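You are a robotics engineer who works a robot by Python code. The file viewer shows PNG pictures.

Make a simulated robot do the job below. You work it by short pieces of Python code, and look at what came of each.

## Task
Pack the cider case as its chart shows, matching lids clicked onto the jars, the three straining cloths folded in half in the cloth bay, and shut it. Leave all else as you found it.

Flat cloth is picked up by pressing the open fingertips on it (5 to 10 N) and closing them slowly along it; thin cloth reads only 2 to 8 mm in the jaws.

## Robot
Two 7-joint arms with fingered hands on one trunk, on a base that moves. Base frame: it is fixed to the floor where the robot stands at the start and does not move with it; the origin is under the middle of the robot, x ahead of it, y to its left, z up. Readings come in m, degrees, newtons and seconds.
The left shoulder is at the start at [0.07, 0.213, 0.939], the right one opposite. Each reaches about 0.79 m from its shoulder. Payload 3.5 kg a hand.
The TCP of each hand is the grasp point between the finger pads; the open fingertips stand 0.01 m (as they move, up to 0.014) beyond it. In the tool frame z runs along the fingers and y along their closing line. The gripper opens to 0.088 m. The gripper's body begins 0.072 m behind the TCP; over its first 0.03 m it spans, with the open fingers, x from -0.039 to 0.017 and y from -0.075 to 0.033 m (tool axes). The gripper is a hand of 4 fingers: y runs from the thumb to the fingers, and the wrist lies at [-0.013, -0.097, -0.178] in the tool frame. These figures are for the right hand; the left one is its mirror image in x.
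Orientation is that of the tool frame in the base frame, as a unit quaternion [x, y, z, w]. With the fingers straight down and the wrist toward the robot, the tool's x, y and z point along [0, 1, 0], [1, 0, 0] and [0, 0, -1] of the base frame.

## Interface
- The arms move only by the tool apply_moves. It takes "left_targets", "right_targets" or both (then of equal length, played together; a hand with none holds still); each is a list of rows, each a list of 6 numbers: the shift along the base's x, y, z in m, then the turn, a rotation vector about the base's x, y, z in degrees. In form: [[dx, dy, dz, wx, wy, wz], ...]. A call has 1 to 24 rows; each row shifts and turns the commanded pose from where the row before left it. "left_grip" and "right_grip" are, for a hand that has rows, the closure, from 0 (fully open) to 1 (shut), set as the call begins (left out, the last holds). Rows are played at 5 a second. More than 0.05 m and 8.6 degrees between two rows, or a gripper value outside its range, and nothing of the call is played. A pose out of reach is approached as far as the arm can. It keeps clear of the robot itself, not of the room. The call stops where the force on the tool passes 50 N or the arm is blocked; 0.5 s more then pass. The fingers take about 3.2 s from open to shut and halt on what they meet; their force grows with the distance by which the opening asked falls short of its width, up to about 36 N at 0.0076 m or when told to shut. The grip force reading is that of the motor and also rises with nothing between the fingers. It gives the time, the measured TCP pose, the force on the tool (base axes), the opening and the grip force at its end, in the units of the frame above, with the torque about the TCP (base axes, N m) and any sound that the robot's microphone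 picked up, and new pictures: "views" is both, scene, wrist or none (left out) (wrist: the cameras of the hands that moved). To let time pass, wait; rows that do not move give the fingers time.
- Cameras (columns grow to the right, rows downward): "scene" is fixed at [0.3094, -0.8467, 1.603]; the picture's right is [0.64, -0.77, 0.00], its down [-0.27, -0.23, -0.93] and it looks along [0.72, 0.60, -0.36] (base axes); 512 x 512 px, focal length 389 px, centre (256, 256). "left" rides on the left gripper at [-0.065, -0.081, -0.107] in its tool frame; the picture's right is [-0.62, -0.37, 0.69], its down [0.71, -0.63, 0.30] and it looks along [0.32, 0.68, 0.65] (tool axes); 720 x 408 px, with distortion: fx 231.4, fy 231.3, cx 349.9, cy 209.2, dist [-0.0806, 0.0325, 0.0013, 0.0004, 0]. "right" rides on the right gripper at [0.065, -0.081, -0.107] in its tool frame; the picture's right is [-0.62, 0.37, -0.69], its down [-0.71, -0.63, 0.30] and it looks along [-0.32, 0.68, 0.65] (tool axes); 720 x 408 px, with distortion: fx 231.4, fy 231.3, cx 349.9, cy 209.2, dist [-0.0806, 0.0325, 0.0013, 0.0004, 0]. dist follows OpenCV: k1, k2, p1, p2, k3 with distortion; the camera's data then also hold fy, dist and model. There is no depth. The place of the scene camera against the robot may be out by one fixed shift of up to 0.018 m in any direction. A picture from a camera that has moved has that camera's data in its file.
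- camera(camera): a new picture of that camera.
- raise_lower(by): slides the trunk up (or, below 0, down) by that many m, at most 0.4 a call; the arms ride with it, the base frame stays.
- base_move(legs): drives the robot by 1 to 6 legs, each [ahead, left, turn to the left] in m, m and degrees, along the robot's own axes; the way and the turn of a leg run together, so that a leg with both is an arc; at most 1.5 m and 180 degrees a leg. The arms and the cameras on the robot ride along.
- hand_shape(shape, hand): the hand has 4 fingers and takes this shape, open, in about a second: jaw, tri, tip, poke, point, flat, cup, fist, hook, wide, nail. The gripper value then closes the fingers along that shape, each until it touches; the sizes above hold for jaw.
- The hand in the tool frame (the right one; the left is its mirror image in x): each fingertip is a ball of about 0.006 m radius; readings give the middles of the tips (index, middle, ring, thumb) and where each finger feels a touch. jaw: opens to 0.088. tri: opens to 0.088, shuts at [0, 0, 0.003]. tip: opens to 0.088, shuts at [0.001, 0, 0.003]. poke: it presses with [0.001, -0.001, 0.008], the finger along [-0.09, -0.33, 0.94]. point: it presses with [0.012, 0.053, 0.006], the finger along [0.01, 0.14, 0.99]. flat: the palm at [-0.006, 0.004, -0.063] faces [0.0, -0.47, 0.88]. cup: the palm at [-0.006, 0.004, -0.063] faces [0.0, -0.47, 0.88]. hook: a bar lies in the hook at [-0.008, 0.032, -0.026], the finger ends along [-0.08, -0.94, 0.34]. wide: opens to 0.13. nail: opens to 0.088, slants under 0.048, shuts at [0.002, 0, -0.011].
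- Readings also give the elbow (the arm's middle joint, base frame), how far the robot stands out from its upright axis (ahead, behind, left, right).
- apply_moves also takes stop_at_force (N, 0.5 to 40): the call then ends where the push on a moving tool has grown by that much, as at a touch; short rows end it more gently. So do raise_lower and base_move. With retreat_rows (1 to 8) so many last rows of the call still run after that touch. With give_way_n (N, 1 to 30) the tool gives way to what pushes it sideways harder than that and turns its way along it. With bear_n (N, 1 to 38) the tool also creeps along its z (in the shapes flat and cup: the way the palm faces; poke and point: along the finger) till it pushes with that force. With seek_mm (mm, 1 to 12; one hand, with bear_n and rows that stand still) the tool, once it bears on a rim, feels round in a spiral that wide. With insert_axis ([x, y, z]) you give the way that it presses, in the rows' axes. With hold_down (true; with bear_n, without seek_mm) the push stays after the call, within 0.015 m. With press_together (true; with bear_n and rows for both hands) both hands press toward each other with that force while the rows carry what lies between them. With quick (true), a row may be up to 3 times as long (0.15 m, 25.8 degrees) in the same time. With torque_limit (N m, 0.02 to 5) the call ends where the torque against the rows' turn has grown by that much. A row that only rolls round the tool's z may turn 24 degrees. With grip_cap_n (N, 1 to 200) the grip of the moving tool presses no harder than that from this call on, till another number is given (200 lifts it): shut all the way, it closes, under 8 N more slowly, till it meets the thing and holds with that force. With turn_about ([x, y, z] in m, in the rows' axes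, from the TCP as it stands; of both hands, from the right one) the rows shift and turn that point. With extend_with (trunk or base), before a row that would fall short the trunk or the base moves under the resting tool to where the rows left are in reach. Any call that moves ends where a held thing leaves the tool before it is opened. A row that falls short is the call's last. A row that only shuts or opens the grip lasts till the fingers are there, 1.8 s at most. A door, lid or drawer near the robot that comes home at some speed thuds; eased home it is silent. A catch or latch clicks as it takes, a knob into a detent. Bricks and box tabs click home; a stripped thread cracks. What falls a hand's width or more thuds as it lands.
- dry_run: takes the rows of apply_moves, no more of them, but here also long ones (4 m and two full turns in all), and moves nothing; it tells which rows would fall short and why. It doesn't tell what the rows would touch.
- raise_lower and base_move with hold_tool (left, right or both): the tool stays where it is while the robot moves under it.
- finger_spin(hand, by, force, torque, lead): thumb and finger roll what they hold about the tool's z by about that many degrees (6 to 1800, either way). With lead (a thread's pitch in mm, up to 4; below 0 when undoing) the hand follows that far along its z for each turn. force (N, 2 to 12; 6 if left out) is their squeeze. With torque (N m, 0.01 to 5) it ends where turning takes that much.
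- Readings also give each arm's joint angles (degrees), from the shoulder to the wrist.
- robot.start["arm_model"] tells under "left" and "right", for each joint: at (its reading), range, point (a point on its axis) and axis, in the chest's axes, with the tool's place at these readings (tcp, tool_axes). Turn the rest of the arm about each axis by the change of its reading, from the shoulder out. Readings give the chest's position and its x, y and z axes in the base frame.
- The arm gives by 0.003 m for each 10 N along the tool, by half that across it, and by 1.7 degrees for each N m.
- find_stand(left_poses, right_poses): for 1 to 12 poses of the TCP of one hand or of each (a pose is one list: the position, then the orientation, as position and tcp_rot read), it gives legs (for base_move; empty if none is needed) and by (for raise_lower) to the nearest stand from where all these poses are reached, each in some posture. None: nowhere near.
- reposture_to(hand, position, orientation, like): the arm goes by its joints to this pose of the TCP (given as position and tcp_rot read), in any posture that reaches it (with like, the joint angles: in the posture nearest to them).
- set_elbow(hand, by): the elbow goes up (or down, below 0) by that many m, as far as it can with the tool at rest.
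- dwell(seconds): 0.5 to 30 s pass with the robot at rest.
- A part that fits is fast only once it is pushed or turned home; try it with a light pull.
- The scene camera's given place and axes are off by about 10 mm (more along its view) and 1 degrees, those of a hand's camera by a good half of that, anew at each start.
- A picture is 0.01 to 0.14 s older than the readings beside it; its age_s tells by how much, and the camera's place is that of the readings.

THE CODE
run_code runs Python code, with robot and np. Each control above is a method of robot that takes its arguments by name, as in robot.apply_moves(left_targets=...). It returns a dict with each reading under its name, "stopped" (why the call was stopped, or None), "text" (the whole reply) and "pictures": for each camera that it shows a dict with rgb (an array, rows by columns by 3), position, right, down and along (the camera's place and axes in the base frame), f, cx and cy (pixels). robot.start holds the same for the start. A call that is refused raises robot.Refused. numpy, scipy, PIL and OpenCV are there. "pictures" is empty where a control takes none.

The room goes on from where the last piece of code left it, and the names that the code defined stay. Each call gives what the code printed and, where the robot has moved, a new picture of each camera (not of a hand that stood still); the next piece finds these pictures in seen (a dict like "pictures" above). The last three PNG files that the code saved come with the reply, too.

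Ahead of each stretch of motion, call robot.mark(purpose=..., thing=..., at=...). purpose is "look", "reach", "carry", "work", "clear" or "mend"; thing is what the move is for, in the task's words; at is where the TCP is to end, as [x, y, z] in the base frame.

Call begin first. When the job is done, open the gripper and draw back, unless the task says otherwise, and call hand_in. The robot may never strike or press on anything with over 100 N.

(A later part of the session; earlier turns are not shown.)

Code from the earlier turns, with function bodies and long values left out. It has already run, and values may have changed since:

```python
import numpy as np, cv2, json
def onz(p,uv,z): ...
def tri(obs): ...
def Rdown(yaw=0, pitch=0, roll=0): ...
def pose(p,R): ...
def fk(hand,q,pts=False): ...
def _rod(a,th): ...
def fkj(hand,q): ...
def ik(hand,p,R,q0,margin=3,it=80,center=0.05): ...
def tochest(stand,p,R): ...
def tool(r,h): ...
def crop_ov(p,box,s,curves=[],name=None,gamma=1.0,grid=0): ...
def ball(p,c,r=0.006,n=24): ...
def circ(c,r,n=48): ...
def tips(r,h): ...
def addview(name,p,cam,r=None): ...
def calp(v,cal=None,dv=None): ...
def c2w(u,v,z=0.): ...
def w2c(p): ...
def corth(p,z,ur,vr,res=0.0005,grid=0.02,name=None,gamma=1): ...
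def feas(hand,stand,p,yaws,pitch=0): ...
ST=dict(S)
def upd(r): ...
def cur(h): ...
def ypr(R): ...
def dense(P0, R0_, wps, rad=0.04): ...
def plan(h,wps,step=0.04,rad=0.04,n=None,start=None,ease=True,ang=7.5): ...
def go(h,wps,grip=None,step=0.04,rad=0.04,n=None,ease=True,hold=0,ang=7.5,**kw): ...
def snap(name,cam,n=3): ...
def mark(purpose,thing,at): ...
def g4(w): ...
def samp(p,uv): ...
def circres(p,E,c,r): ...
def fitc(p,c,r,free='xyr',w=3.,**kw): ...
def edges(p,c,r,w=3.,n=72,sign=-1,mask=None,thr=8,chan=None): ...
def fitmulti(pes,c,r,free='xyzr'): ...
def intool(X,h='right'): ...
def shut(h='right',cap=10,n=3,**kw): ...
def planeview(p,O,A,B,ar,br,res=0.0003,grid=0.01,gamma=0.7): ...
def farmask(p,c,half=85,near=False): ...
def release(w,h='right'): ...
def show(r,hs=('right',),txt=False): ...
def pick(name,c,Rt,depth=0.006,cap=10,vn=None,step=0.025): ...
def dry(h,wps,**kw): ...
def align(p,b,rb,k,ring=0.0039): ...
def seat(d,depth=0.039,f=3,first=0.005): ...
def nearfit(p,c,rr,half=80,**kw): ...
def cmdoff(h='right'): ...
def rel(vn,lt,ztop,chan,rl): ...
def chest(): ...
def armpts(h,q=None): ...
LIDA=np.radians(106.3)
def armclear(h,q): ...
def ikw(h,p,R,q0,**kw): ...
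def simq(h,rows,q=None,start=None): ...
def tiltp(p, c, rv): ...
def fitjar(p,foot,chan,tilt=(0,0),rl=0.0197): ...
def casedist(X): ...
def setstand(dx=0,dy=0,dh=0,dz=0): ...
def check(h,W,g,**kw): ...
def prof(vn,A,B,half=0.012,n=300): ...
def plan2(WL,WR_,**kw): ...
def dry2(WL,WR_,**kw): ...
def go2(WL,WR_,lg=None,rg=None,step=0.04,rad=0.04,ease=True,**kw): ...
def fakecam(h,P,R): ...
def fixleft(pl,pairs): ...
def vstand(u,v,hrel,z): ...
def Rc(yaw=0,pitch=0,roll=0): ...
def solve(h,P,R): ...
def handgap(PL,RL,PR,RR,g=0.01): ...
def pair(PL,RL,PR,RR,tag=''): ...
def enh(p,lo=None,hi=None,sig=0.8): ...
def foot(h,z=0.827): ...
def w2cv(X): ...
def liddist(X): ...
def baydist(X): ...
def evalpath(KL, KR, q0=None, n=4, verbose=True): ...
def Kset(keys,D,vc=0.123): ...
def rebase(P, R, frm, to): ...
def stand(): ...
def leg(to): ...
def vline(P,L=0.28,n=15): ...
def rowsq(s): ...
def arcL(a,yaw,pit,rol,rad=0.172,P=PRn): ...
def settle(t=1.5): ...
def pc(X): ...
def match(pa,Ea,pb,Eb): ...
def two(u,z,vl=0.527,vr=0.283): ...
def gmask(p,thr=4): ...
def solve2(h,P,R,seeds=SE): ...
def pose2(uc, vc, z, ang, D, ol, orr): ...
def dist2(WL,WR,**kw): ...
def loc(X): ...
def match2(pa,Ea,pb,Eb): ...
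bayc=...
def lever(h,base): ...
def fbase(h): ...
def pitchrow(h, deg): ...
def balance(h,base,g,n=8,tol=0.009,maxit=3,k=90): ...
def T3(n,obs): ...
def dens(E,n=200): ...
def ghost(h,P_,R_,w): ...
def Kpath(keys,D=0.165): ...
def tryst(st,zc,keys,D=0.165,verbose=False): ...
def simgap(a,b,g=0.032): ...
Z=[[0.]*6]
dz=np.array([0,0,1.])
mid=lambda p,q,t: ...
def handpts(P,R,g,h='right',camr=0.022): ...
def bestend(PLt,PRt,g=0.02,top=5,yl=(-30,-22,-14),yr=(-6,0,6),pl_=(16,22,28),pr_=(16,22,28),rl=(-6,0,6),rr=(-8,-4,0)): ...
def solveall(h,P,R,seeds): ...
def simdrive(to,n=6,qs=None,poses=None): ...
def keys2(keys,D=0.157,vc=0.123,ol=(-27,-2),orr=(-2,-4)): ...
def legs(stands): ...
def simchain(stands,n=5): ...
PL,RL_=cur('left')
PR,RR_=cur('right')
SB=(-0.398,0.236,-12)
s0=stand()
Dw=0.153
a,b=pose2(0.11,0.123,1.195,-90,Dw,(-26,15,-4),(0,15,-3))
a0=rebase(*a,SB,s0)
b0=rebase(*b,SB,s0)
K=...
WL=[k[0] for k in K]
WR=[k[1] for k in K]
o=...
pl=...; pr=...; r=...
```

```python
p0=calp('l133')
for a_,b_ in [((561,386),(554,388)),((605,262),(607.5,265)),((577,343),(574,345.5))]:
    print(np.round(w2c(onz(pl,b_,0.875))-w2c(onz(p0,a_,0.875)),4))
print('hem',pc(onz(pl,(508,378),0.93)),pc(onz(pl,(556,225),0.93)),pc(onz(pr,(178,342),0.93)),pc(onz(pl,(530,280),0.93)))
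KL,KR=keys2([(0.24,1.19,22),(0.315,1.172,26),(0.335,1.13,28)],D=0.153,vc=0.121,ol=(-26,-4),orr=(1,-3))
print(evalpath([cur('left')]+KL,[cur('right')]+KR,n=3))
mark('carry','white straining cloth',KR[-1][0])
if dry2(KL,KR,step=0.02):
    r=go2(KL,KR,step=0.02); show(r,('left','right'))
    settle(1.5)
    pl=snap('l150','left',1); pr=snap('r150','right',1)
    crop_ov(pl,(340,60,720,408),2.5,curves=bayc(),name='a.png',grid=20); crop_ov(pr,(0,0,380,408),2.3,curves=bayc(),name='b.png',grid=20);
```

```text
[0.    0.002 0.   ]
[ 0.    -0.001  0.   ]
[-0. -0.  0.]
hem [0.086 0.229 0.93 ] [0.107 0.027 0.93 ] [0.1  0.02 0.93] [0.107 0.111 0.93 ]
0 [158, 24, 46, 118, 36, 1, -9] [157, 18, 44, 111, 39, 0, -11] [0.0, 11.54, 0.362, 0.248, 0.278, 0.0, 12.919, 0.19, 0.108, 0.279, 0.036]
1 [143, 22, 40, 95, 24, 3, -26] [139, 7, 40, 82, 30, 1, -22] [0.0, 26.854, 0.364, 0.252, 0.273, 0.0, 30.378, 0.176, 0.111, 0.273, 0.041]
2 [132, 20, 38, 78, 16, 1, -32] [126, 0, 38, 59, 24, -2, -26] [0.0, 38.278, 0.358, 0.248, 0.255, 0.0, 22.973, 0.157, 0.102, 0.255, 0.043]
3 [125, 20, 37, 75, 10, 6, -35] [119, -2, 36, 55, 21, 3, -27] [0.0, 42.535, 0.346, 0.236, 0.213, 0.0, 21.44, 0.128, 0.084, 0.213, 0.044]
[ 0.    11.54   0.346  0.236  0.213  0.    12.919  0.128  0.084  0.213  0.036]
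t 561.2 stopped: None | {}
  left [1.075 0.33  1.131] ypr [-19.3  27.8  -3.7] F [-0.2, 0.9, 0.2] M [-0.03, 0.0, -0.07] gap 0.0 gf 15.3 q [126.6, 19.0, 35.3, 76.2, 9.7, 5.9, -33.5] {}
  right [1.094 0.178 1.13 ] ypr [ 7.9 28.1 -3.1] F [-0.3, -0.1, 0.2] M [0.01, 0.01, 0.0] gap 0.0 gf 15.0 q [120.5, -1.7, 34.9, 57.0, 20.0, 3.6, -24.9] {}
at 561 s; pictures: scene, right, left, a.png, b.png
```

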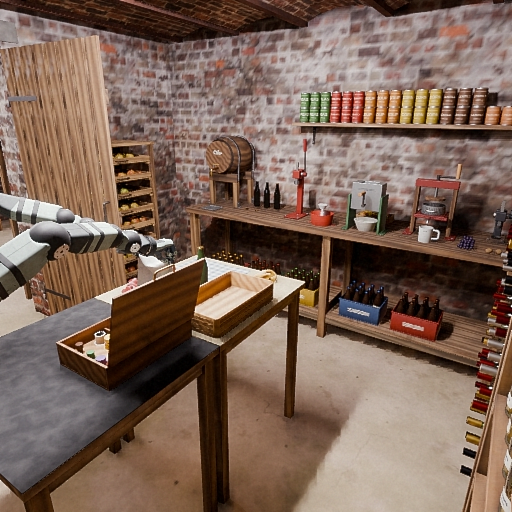

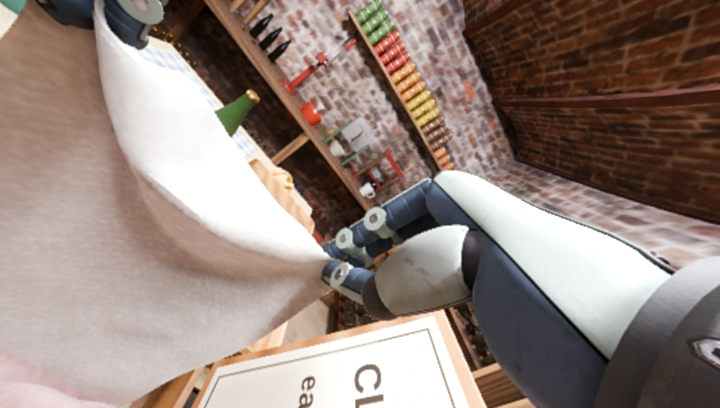

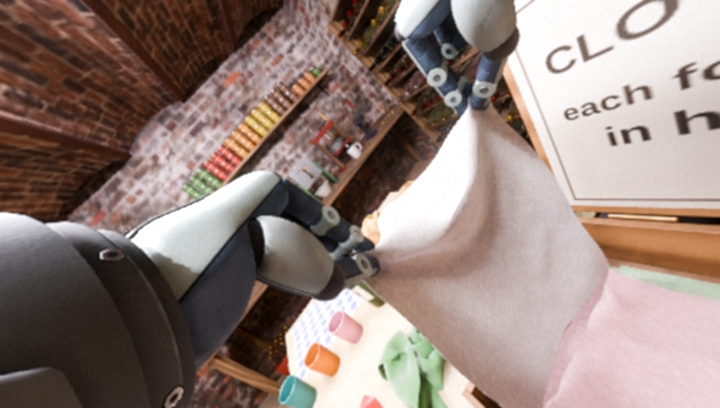

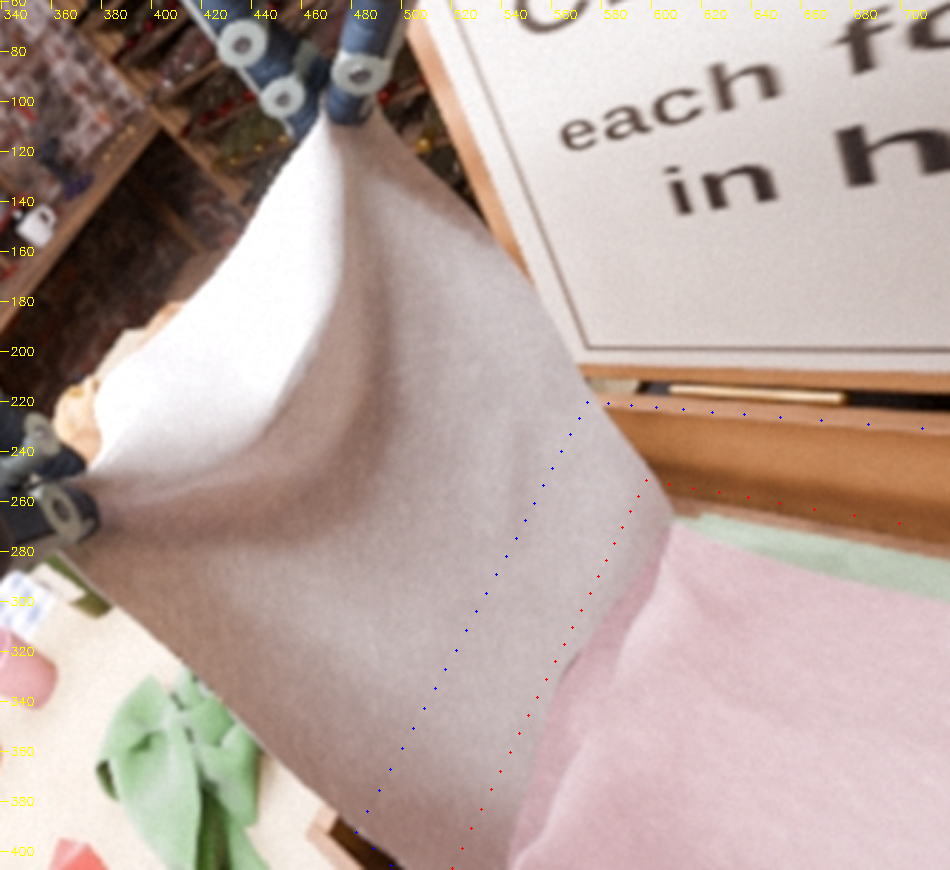

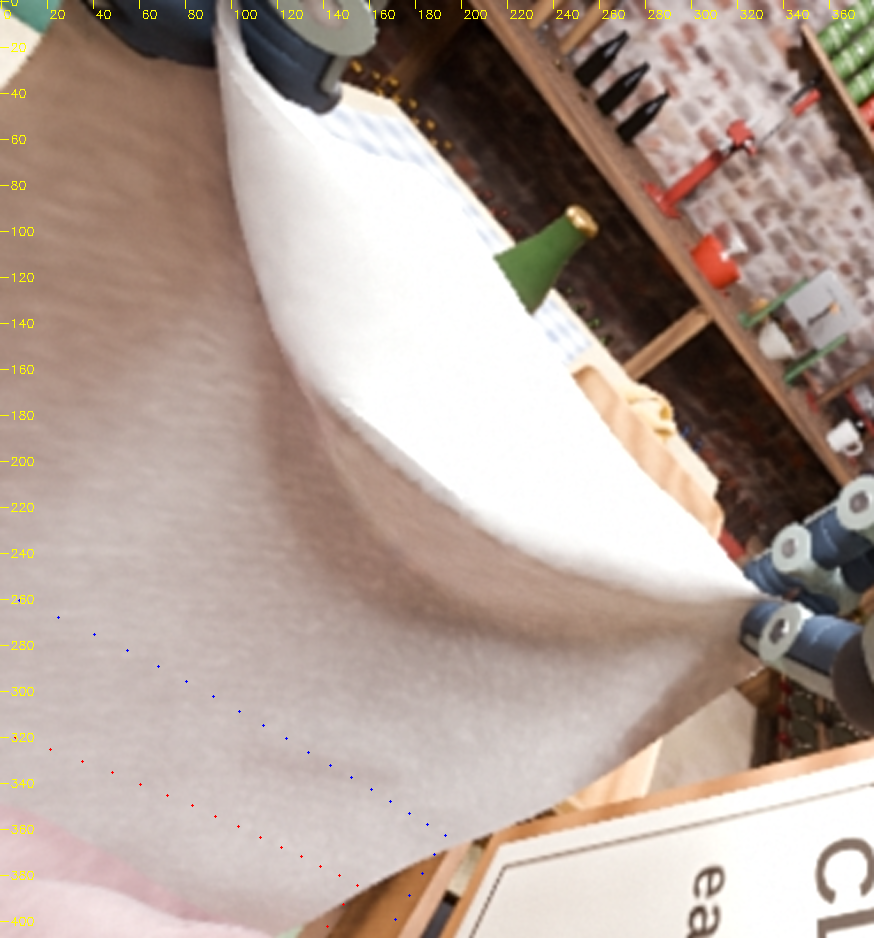

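```python
print(pc(onz(pl,(608,270),0.865)),pc(onz(pr,(122,406),0.865)),pc(onz(pl,(560,335),0.865)),pc(onz(pl,(542,405),0.865)))
KL,KR=keys2([(0.362,1.119,28),(0.324,1.093,26),(0.284,1.063,21),(0.236,1.014,13),(0.19,0.971,6)],D=0.153,vc=0.119,ol=(-26,-4),orr=(1,-3))
print(evalpath([cur('left')]+KL,[cur('right')]+KR,n=3))
mark('work','white straining cloth',KR[-1][0])
if dry2(KL,KR,step=0.016,rad=0.012):
    r=go2(KL,KR,step=0.016,rad=0.012); show(r,('left','right'))
    pl=snap('l151','left',2); pr=snap('r151','right',2)
    crop_ov(pl,(330,60,560,330),3.5,name='a.png',grid=20,gamma=1.6); crop_ov(pr,(0,0,380,330),2.8,name='b.png',grid=20,gamma=1.6);
```

```text
[0.335 0.046 0.865] [0.329 0.031 0.865] [0.346 0.137 0.865] [0.335 0.21  0.865]
0 [126, 19, 35, 75, 10, 5, -34] [120, -2, 35, 56, 20, 3, -25] [0.0, 41.729, 0.347, 0.237, 0.214, 0.0, 20.904, 0.129, 0.085, 0.213, 0.044]
1 [120, 16, 35, 65, 7, 2, -34] [112, -6, 33, 40, 18, -4, -27] [0.0, 39.164, 0.341, 0.231, 0.199, 0.0, 16.715, 0.121, 0.077, 0.199, 0.044]
2 [124, 19, 35, 78, 9, 9, -33] [118, -1, 34, 60, 19, 6, -25] [0.0, 41.747, 0.334, 0.224, 0.177, 0.0, 22.242, 0.112, 0.07, 0.177, 0.043]
3 [126, 19, 35, 87, 13, 12, -31] [122, 2, 35, 72, 22, 9, -23] [0.0, 42.434, 0.324, 0.214, 0.149, 0.0, 25.226, 0.107, 0.064, 0.148, 0.04]
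4 [125, 18, 35, 94, 17, 13, -27] [122, 4, 35, 82, 25, 9, -21] [0.0, 41.435, 0.308, 0.199, 0.103, 0.0, 27.12, 0.097, 0.053, 0.102, 0.035]
5 [124, 17, 35, 100, 21, 13, -22] [122, 5, 34, 89, 27, 10, -19] [0.0, 39.808, 0.293, 0.185, 0.065, 0.0, 28.394, 0.088, 0.04, 0.063, 0.03]
[ 0.    39.164  0.293  0.185  0.065  0.    16.715  0.088  0.04   0.063  0.03 ]
t 565.7 stopped: None | {}
  left [0.932 0.31  0.97 ] ypr [-18.8   6.2  -4.2] F [0.6, -0.3, -0.3] M [0.02, 0.04, 0.0] gap 0.0 gf 14.8 q [123.6, 17.4, 35.5, 100.7, 21.7, 14.2, -22.3] {}
  right [0.95  0.158 0.971] ypr [ 7.8  5.9 -2.9] F [-0.4, 0.0, 0.4] M [0.0, -0.02, -0.02] gap 0.0 gf 15.4 q [121.9, 6.1, 35.1, 90.1, 27.2, 10.1, -18.8] {}
at 566 s; pictures: scene, right, left, a.png, b.png
```

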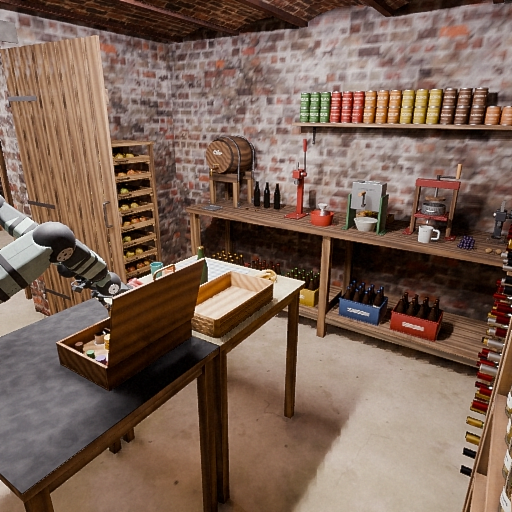

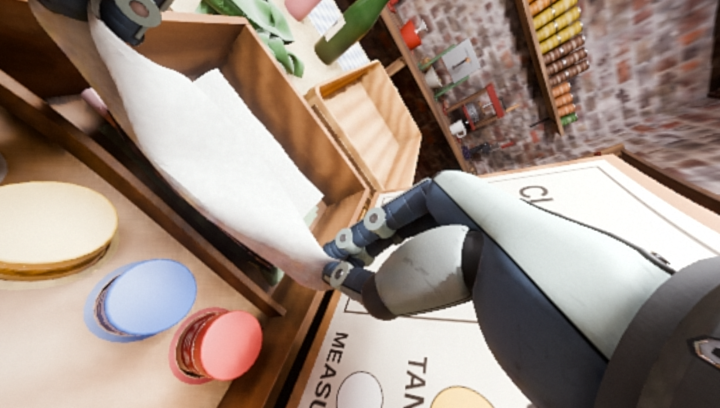

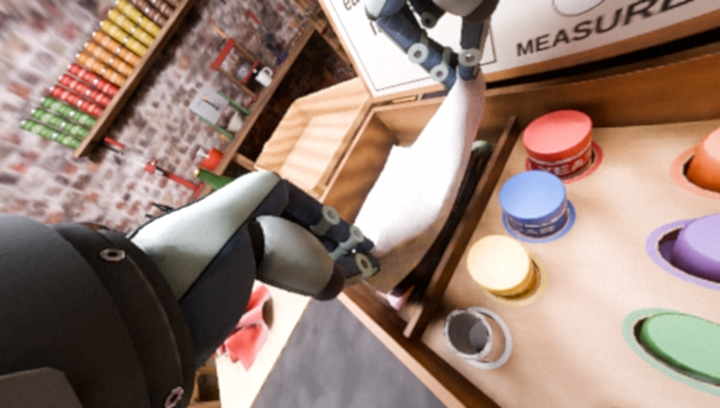

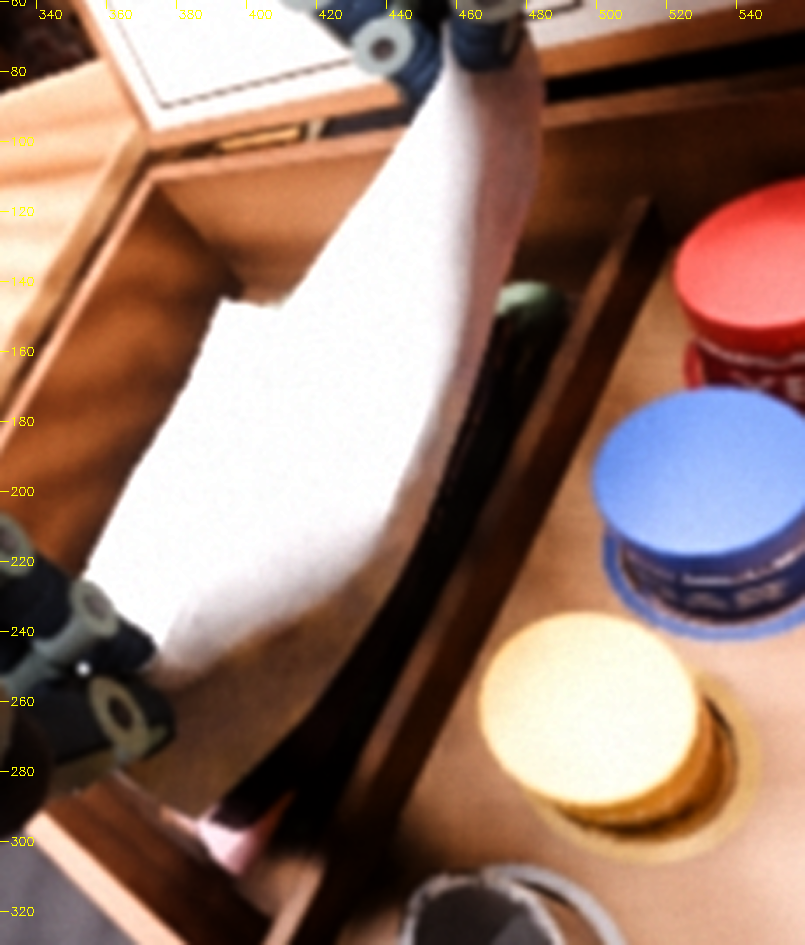

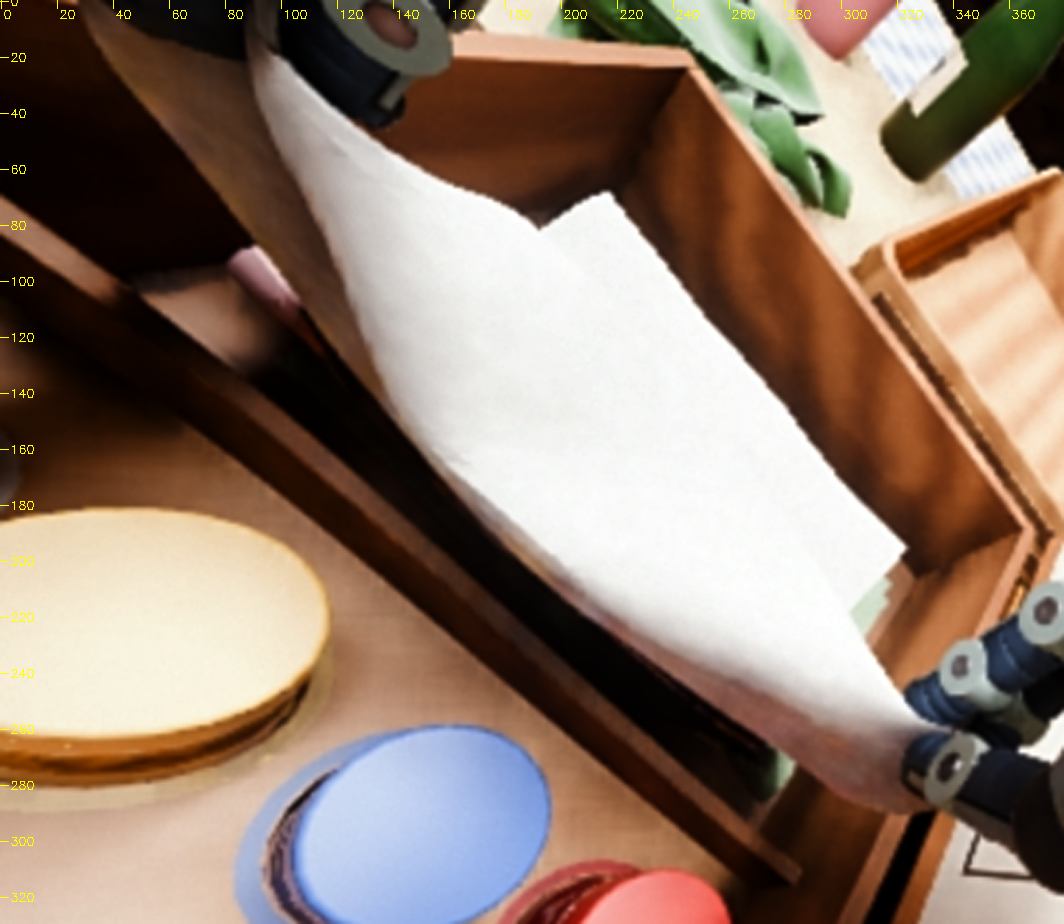

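```python
X,e=tri([(pr,(323,194)),(pl,(393,145))]); print(pc(X),e)
print('hem',pc(onz(pr,(217,68),0.848)),pc(onz(pr,(323,194),0.848)),pc(onz(pr,(275,138),0.848)),'L',pc(onz(pl,(393,145),0.848)))
KL=[];KR=[]
for (u,z,pL,pR,t) in [(0.222,0.952,11,9,0.3),(0.266,0.924,18,13,0.7),(0.305,0.895,23,17,1)]:
    vc=0.119+0.003*t
    KL.append((c2w(u,vc+Dw/2,z),Rc(-26,pL,-4+4*t))); KR.append((c2w(u,vc-Dw/2,z),Rc(1,pR,-3-2*t)))
E=[(c2w(0.323,0.122+Dw/2,0.878),Rc(-26,25,1)),(c2w(0.321,0.122-Dw/2,0.878),Rc(1,19,-5))]
print(evalpath([cur('left')]+KL+[E[0]],[cur('right')]+KR+[E[1]],n=3))
mark('work','white straining cloth',E[1][0])
if dry2(KL,KR,step=0.016,rad=0.02):
    r=go2(KL,KR,step=0.016,rad=0.02); show(r,('left','right'))
    pl=snap('l152','left',2); pr=snap('r152','right',2)
    crop_ov(pl,(300,0,720,408),2.3,curves=bayc(),name='a.png',grid=20,gamma=1.4); crop_ov(pr,(0,0,420,408),2.3,curves=bayc(),name='b.png',grid=20,gamma=1.4);
```

```text
[0.368 0.028 0.841] [[0.4, -0.4], [0.5, 0.2]]
hem [0.352 0.236 0.848] [0.358 0.031 0.848] [0.354 0.133 0.848] L [0.36  0.033 0.848]
0 [123, 17, 35, 100, 21, 14, -23] [121, 6, 35, 89, 27, 10, -19] [0.0, 40.243, 0.293, 0.185, 0.064, 0.0, 28.831, 0.088, 0.04, 0.063, 0.03]
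1 [118, 17, 34, 95, 16, 18, -27] [116, 3, 34, 80, 25, 11, -21] [0.0, 39.685, 0.289, 0.181, 0.048, 0.0, 25.831, 0.084, 0.036, 0.047, 0.031]
2 [110, 15, 31, 85, 7, 23, -33] [106, -2, 32, 66, 21, 11, -24] [0.0, 38.442, 0.281, 0.177, 0.031, 0.0, 21.406, 0.077, 0.03, 0.028, 0.033]
3 [101, 13, 29, 72, 0, 24, -37] [95, -6, 29, 47, 17, 9, -27] [0.0, 36.1, 0.273, 0.173, 0.016, 0.0, 16.64, 0.069, 0.024, 0.021, 0.033]
4 [96, 11, 28, 65, -3, 24, -38] [88, -9, 28, 34, 15, 6, -28] [0.0, 34.212, 0.267, 0.172, 0.002, 0.0, 13.917, 0.063, 0.019, 0.006, 0.031]
[ 0.    34.212  0.267  0.172  0.002  0.    13.917  0.063  0.019  0.006  0.03 ]
t 568.8 stopped: None | {}
  left [1.047 0.327 0.895] ypr [-19.4  22.9   0.2] F [-0.4, 0.7, 0.0] M [-0.05, -0.04, -0.06] gap 0.0 gf 14.4 q [101.6, 13.5, 29.3, 73.5, -0.1, 24.5, -37.3] {}
  right [1.065 0.175 0.895] ypr [ 8.3 16.9 -5.1] F [-0.2, 0.1, 0.2] M [-0.01, 0.0, -0.03] gap 0.0 gf 14.7 q [96.1, -6.1, 28.8, 48.6, 16.7, 9.2, -26.2] {}
at 569 s; pictures: scene, right, left, a.png, b.png
```

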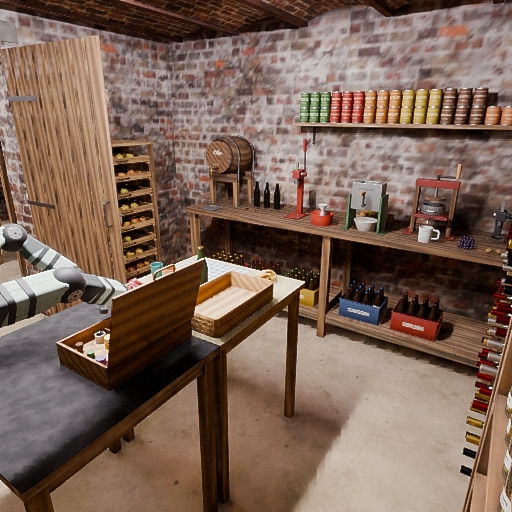

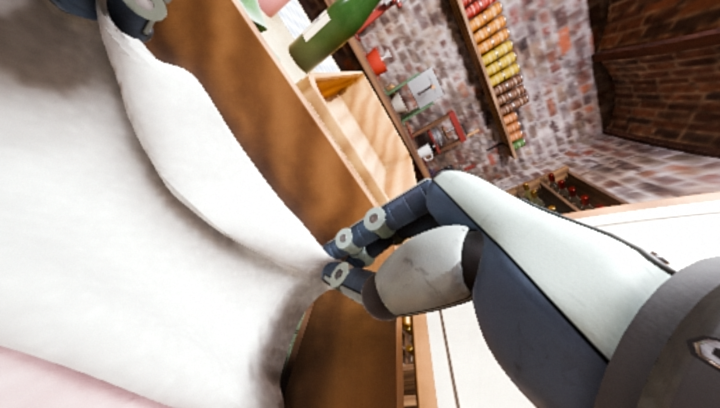

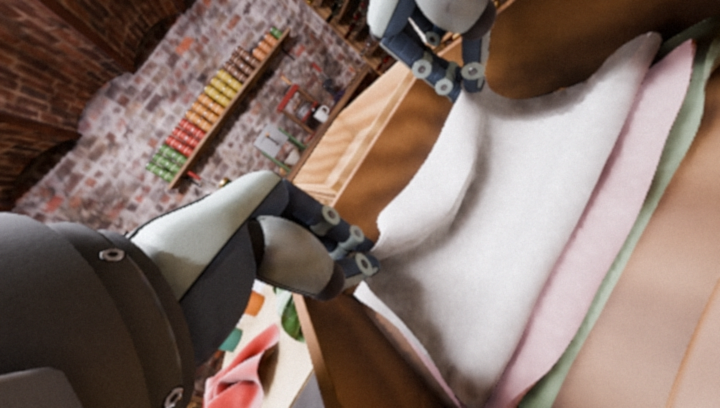

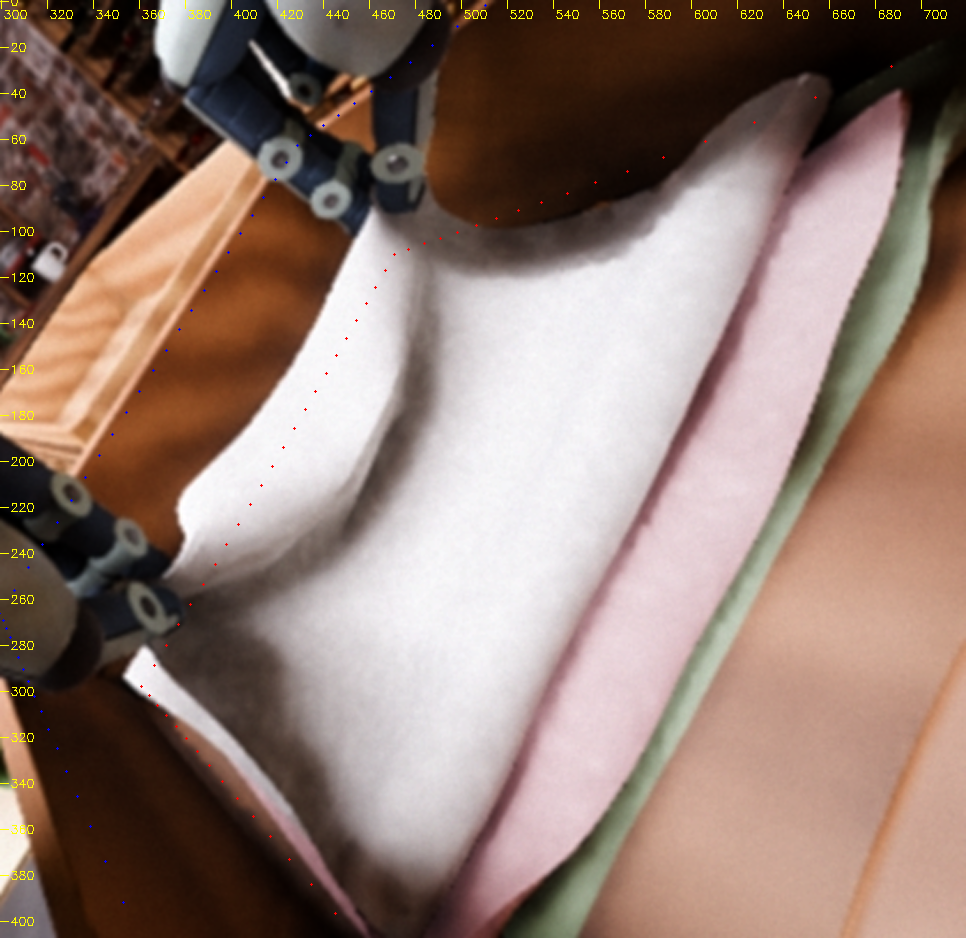

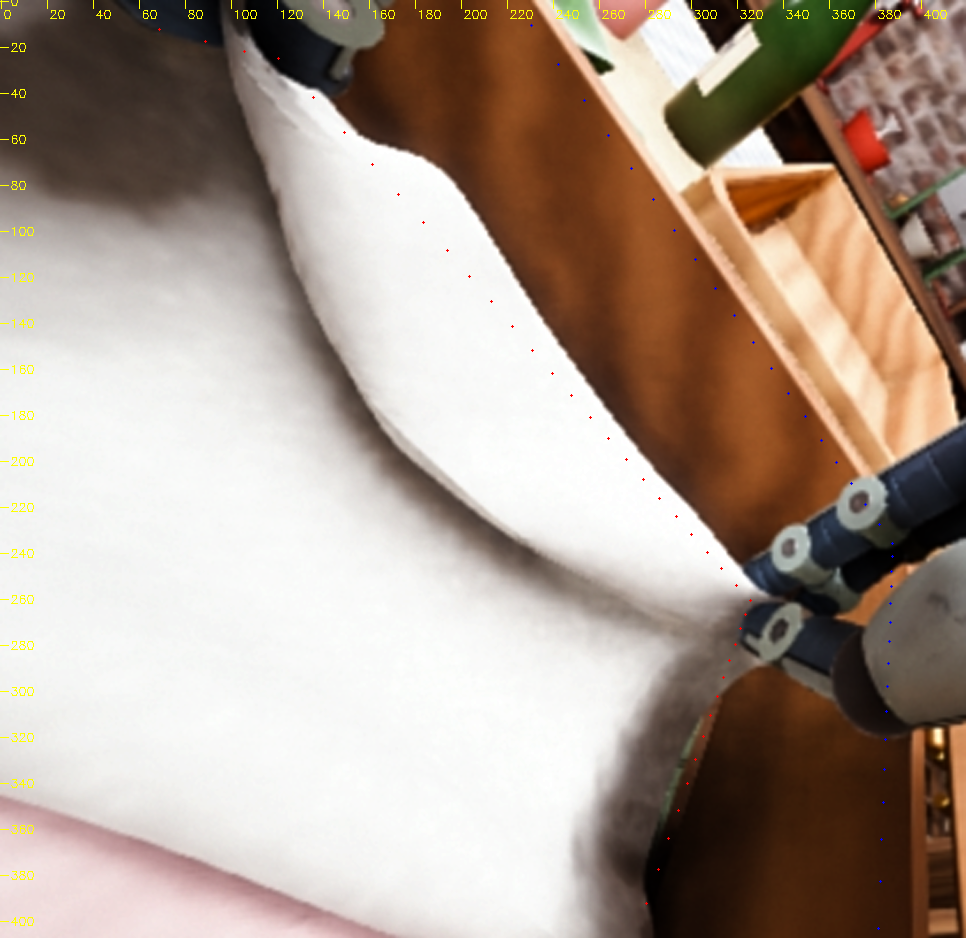

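```python
for uv in [(487,400),(520,320),(570,235),(610,140),(655,55)]:
    print('white',uv,pc(onz(pl,uv,0.848)),pc(onz(pl,uv,0.856)))
for uv in [(5,348),(90,380),(165,405)]: print('R',uv,pc(onz(pr,uv,0.848)),pc(onz(pr,uv,0.856)))
for uv in [(560,355),(610,265),(660,160)]: print('pink',uv,pc(onz(pl,uv,0.843)))
print('lower corner',pc(onz(pl,(354,294),0.846)))
```

```text
white (487, 400) [0.227 0.22  0.848] [0.223 0.218 0.856]
white (520, 320) [0.23  0.185 0.848] [0.225 0.186 0.856]
white (570, 235) [0.227 0.141 0.848] [0.223 0.145 0.856]
white (610, 140) [0.229 0.088 0.848] [0.225 0.095 0.856]
white (655, 55) [0.231 0.037 0.848] [0.227 0.048 0.856]
R (5, 348) [0.221 0.117 0.848] [0.22  0.117 0.856]
R (90, 380) [0.22  0.095 0.848] [0.219 0.097 0.856]
R (165, 405) [0.222 0.07  0.848] [0.221 0.073 0.856]
pink (560, 355) [0.215 0.189 0.843]
pink (610, 265) [0.214 0.149 0.843]
pink (660, 160) [0.215 0.098 0.843]
lower corner [0.36  0.236 0.846]
at 569 s; pictures: none, as the robot has not moved
```

```python
r=go2([E[0]],[E[1]],step=0.008,ease=False,stop_at_force=5); show(r,('left','right'))
if not r['stopped']:
    mark('clear','white straining cloth',c2w(0.31,0.047,0.915))
    r=upd(robot.apply_moves(left_targets=Z*4,right_targets=Z*4,left_grip=g4(0.021),right_grip=g4(0.021))); show(r,('left','right'))
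    pl=snap('l153','left',2); pr=snap('r153','right',2)
    crop_ov(pl,(300,0,720,408),2.3,name='a.png',grid=20,gamma=1.5); crop_ov(pr,(0,0,420,408),2.3,name='b.png',grid=20,gamma=1.5);
```

```text
t 570.4 stopped: None | {}
  left [1.063 0.329 0.878] ypr [-18.8  24.9   0.9] F [-0.4, 0.9, 0.2] M [-0.05, -0.02, -0.06] gap 0.0 gf 15.2 q [96.6, 11.6, 28.7, 66.1, -2.3, 24.7, -37.6] {}
  right [1.08  0.176 0.878] ypr [ 8.  19.3 -5.2] F [-0.3, -0.2, 0.2] M [0.01, -0.01, -0.01] gap 0.0 gf 14.3 q [89.1, -8.6, 27.2, 37.3, 14.7, 7.7, -27.4] {}
t 572.3 stopped: None | {}
  left [1.064 0.329 0.878] ypr [-18.8  24.9   0.9] F [-0.2, 0.8, 0.1] M [-0.05, -0.02, -0.05] gap 0.0209 gf 0.1 q [96.6, 11.6, 28.7, 66.1, -2.3, 24.7, -37.6] {'left_mean force': [-0.35, 0.85, 0.14]}
  right [1.081 0.176 0.878] ypr [ 8.  19.2 -5.3] F [-0.4, 0.1, 0.0] M [-0.01, -0.02, -0.02] gap 0.0227 gf 0.0 q [89.1, -8.6, 27.2, 37.3, 14.7, 7.7, -27.4] {'right_mean force': [-0.34, 0.05, 0.18]}
at 572 s; pictures: scene, right, left, a.png, b.png
```

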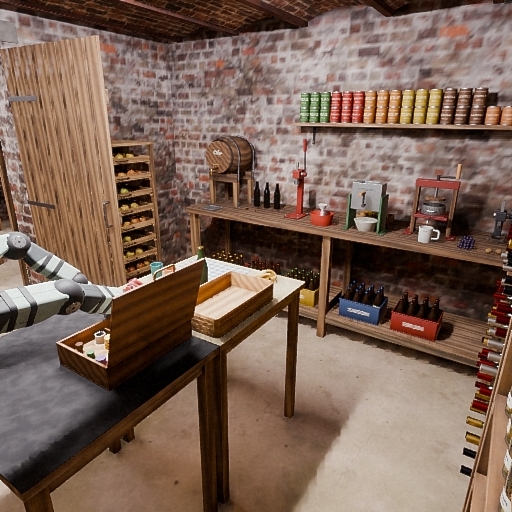

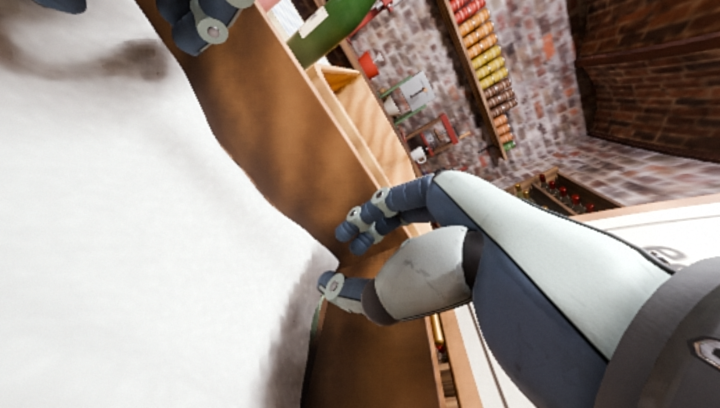

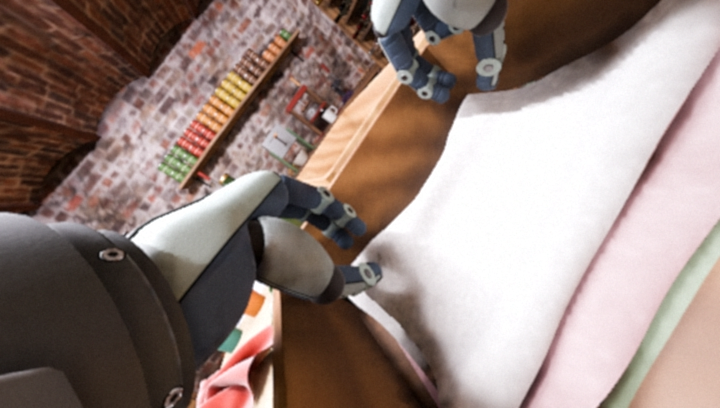

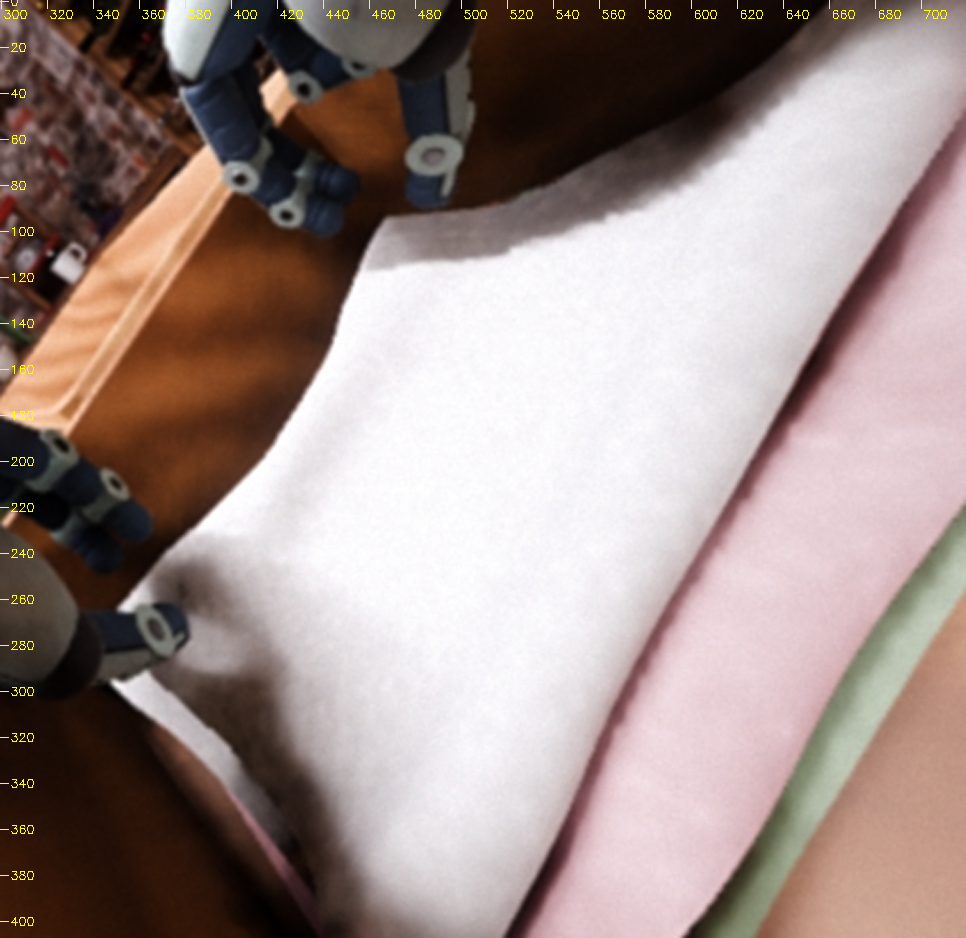

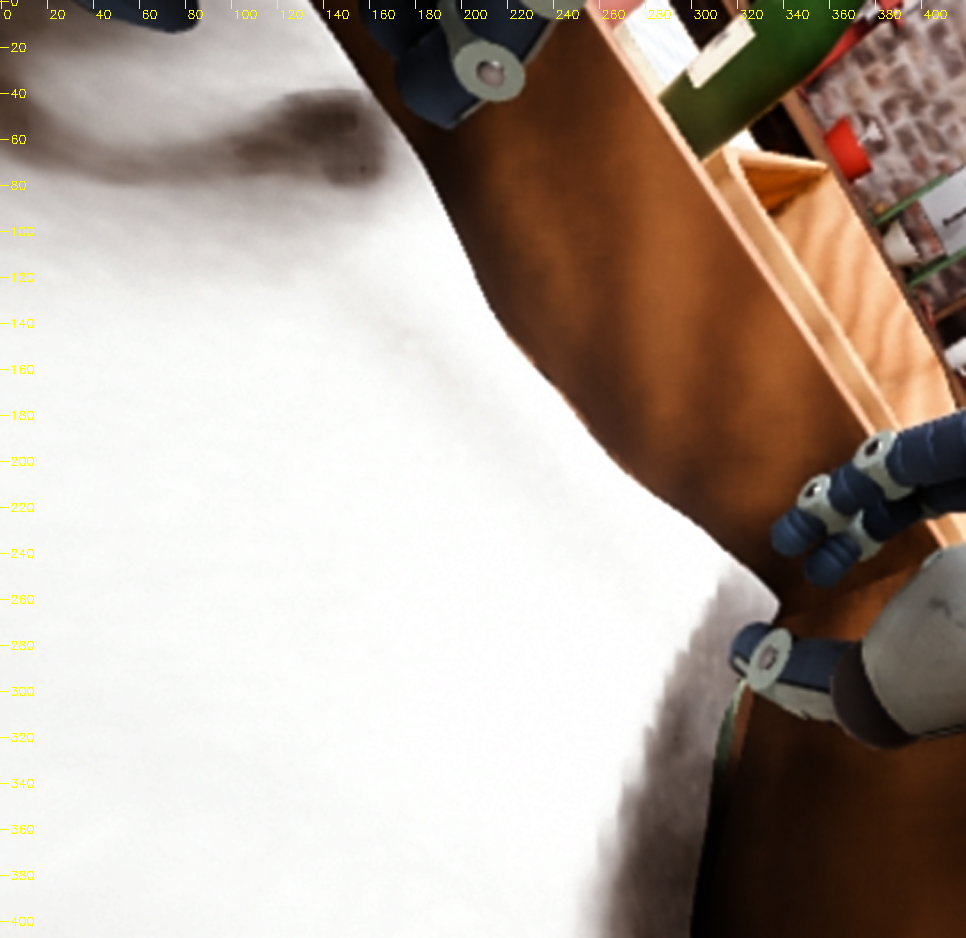

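```python
p1=calp('r140'); p2=calp('r141'); ps=snap('s153','scene',4)
crop_ov(p1,(560,120,720,280),5,name='a.png',grid=10); crop_ov(p2,(510,60,600,160),9,name='b.png',grid=10); crop_ov(ps,(140,252,190,292),16,name='c.png',grid=5)
print(np.degrees(LIDA))
X,e=tri([(pl,(466,94)),(pr,(339,262))]); print('white right top corner',pc(X),e)
print('fold',pc(onz(pl,(520,400),0.852)),pc(onz(pl,(600,240),0.852)),pc(onz(pl,(700,75),0.852)))
```

```text
106.3
white right top corner [0.373 0.009 0.841] [[3.5, -0.5], [1.2, -3.3]]
fold [0.226 0.206 0.852] [0.226 0.15  0.852] [0.227 0.086 0.852]
at 572 s; pictures: a.png, b.png, c.png
```

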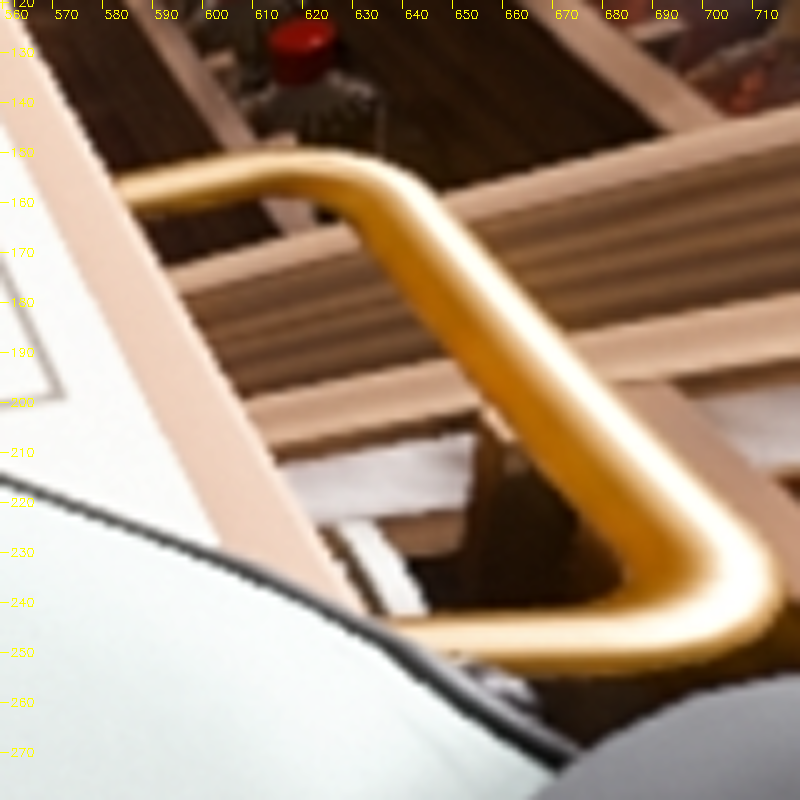

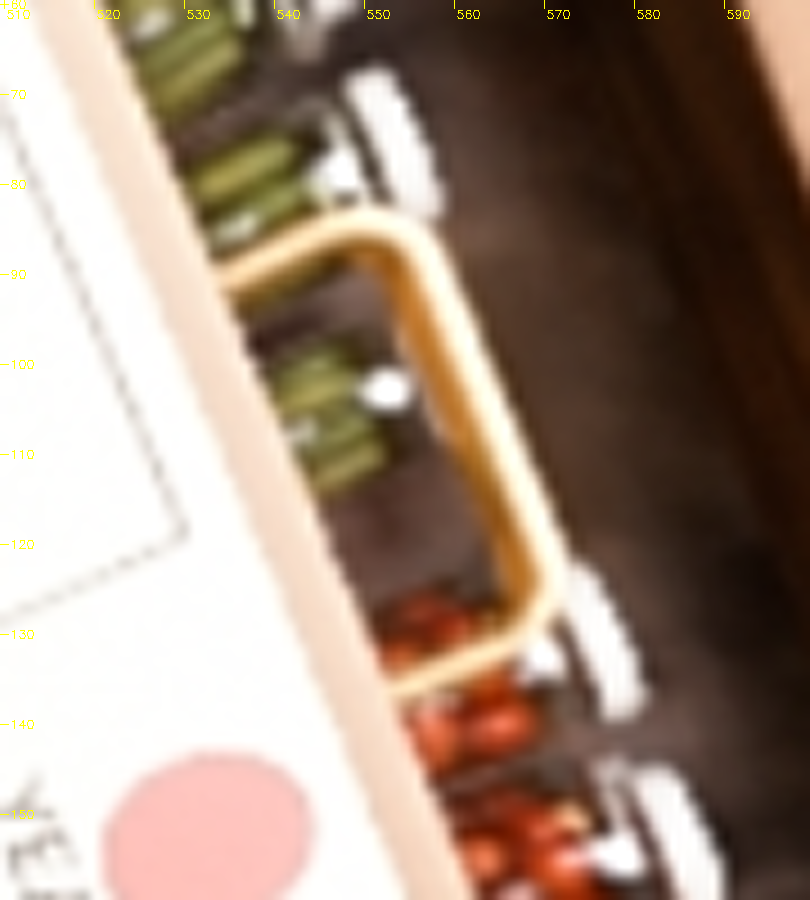

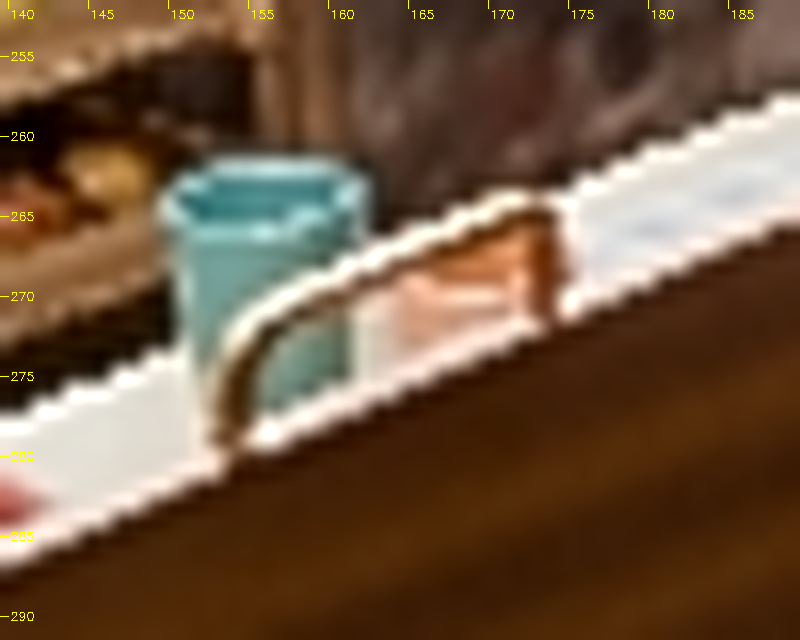

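```python
Ha,e=tri([(p1,(631,158)),(p2,(553,87)),(ps,(172.5,264.5))]); print('far bend',pc(Ha),e)
Hb,e=tri([(p1,(701,240)),(p2,(568.5,127.5)),(ps,(155.5,272))]); print('near bend',pc(Hb),e)
Ha2,e=tri([(p1,(631,158)),(p2,(553,87))]); print('far bend 2',pc(Ha2),e)
Hb2,e=tri([(p1,(701,240)),(p2,(568.5,127.5))]); print('near bend 2',pc(Hb2),e)
F1,e=tri([(p1,(583,158)),(p2,(534,91))]); print('far foot',pc(F1),e)
F2,e=tri([(p1,(635,246)),(p2,(552.5,136.5))]); print('near foot',pc(F2),e)
# lid corners and hinges
p3=calp('l133'); p4=calp('l141'); p5=calp('l140')
crop_ov(p2,(330,0,620,260),3.5,name='a.png',grid=20)
crop_ov(p3,(540,170,720,260),6,name='b.png',grid=10)
crop_ov(p1,(290,120,380,408),3.5,name='c.png',grid=10);
```

```text
far bend [ 0.217 -0.076  1.175] [[-0.2, -1.0], [0.8, 0.1], [0.1, 0.3]]
near bend [ 0.149 -0.074  1.174] [[-3.1, -0.6], [1.0, -0.1], [0.0, 0.1]]
far bend 2 [ 0.217 -0.078  1.175] [[-1.0, 0.2], [0.4, -0.1]]
near bend 2 [ 0.149 -0.075  1.174] [[-3.7, -0.1], [0.8, -0.2]]
far foot [ 0.225 -0.07   1.152] [[-0.4, 0.1], [0.2, -0.1]]
near foot [ 0.146 -0.068  1.152] [[-1.5, 0.0], [0.5, -0.1]]
at 572 s; pictures: a.png, b.png, c.png
```

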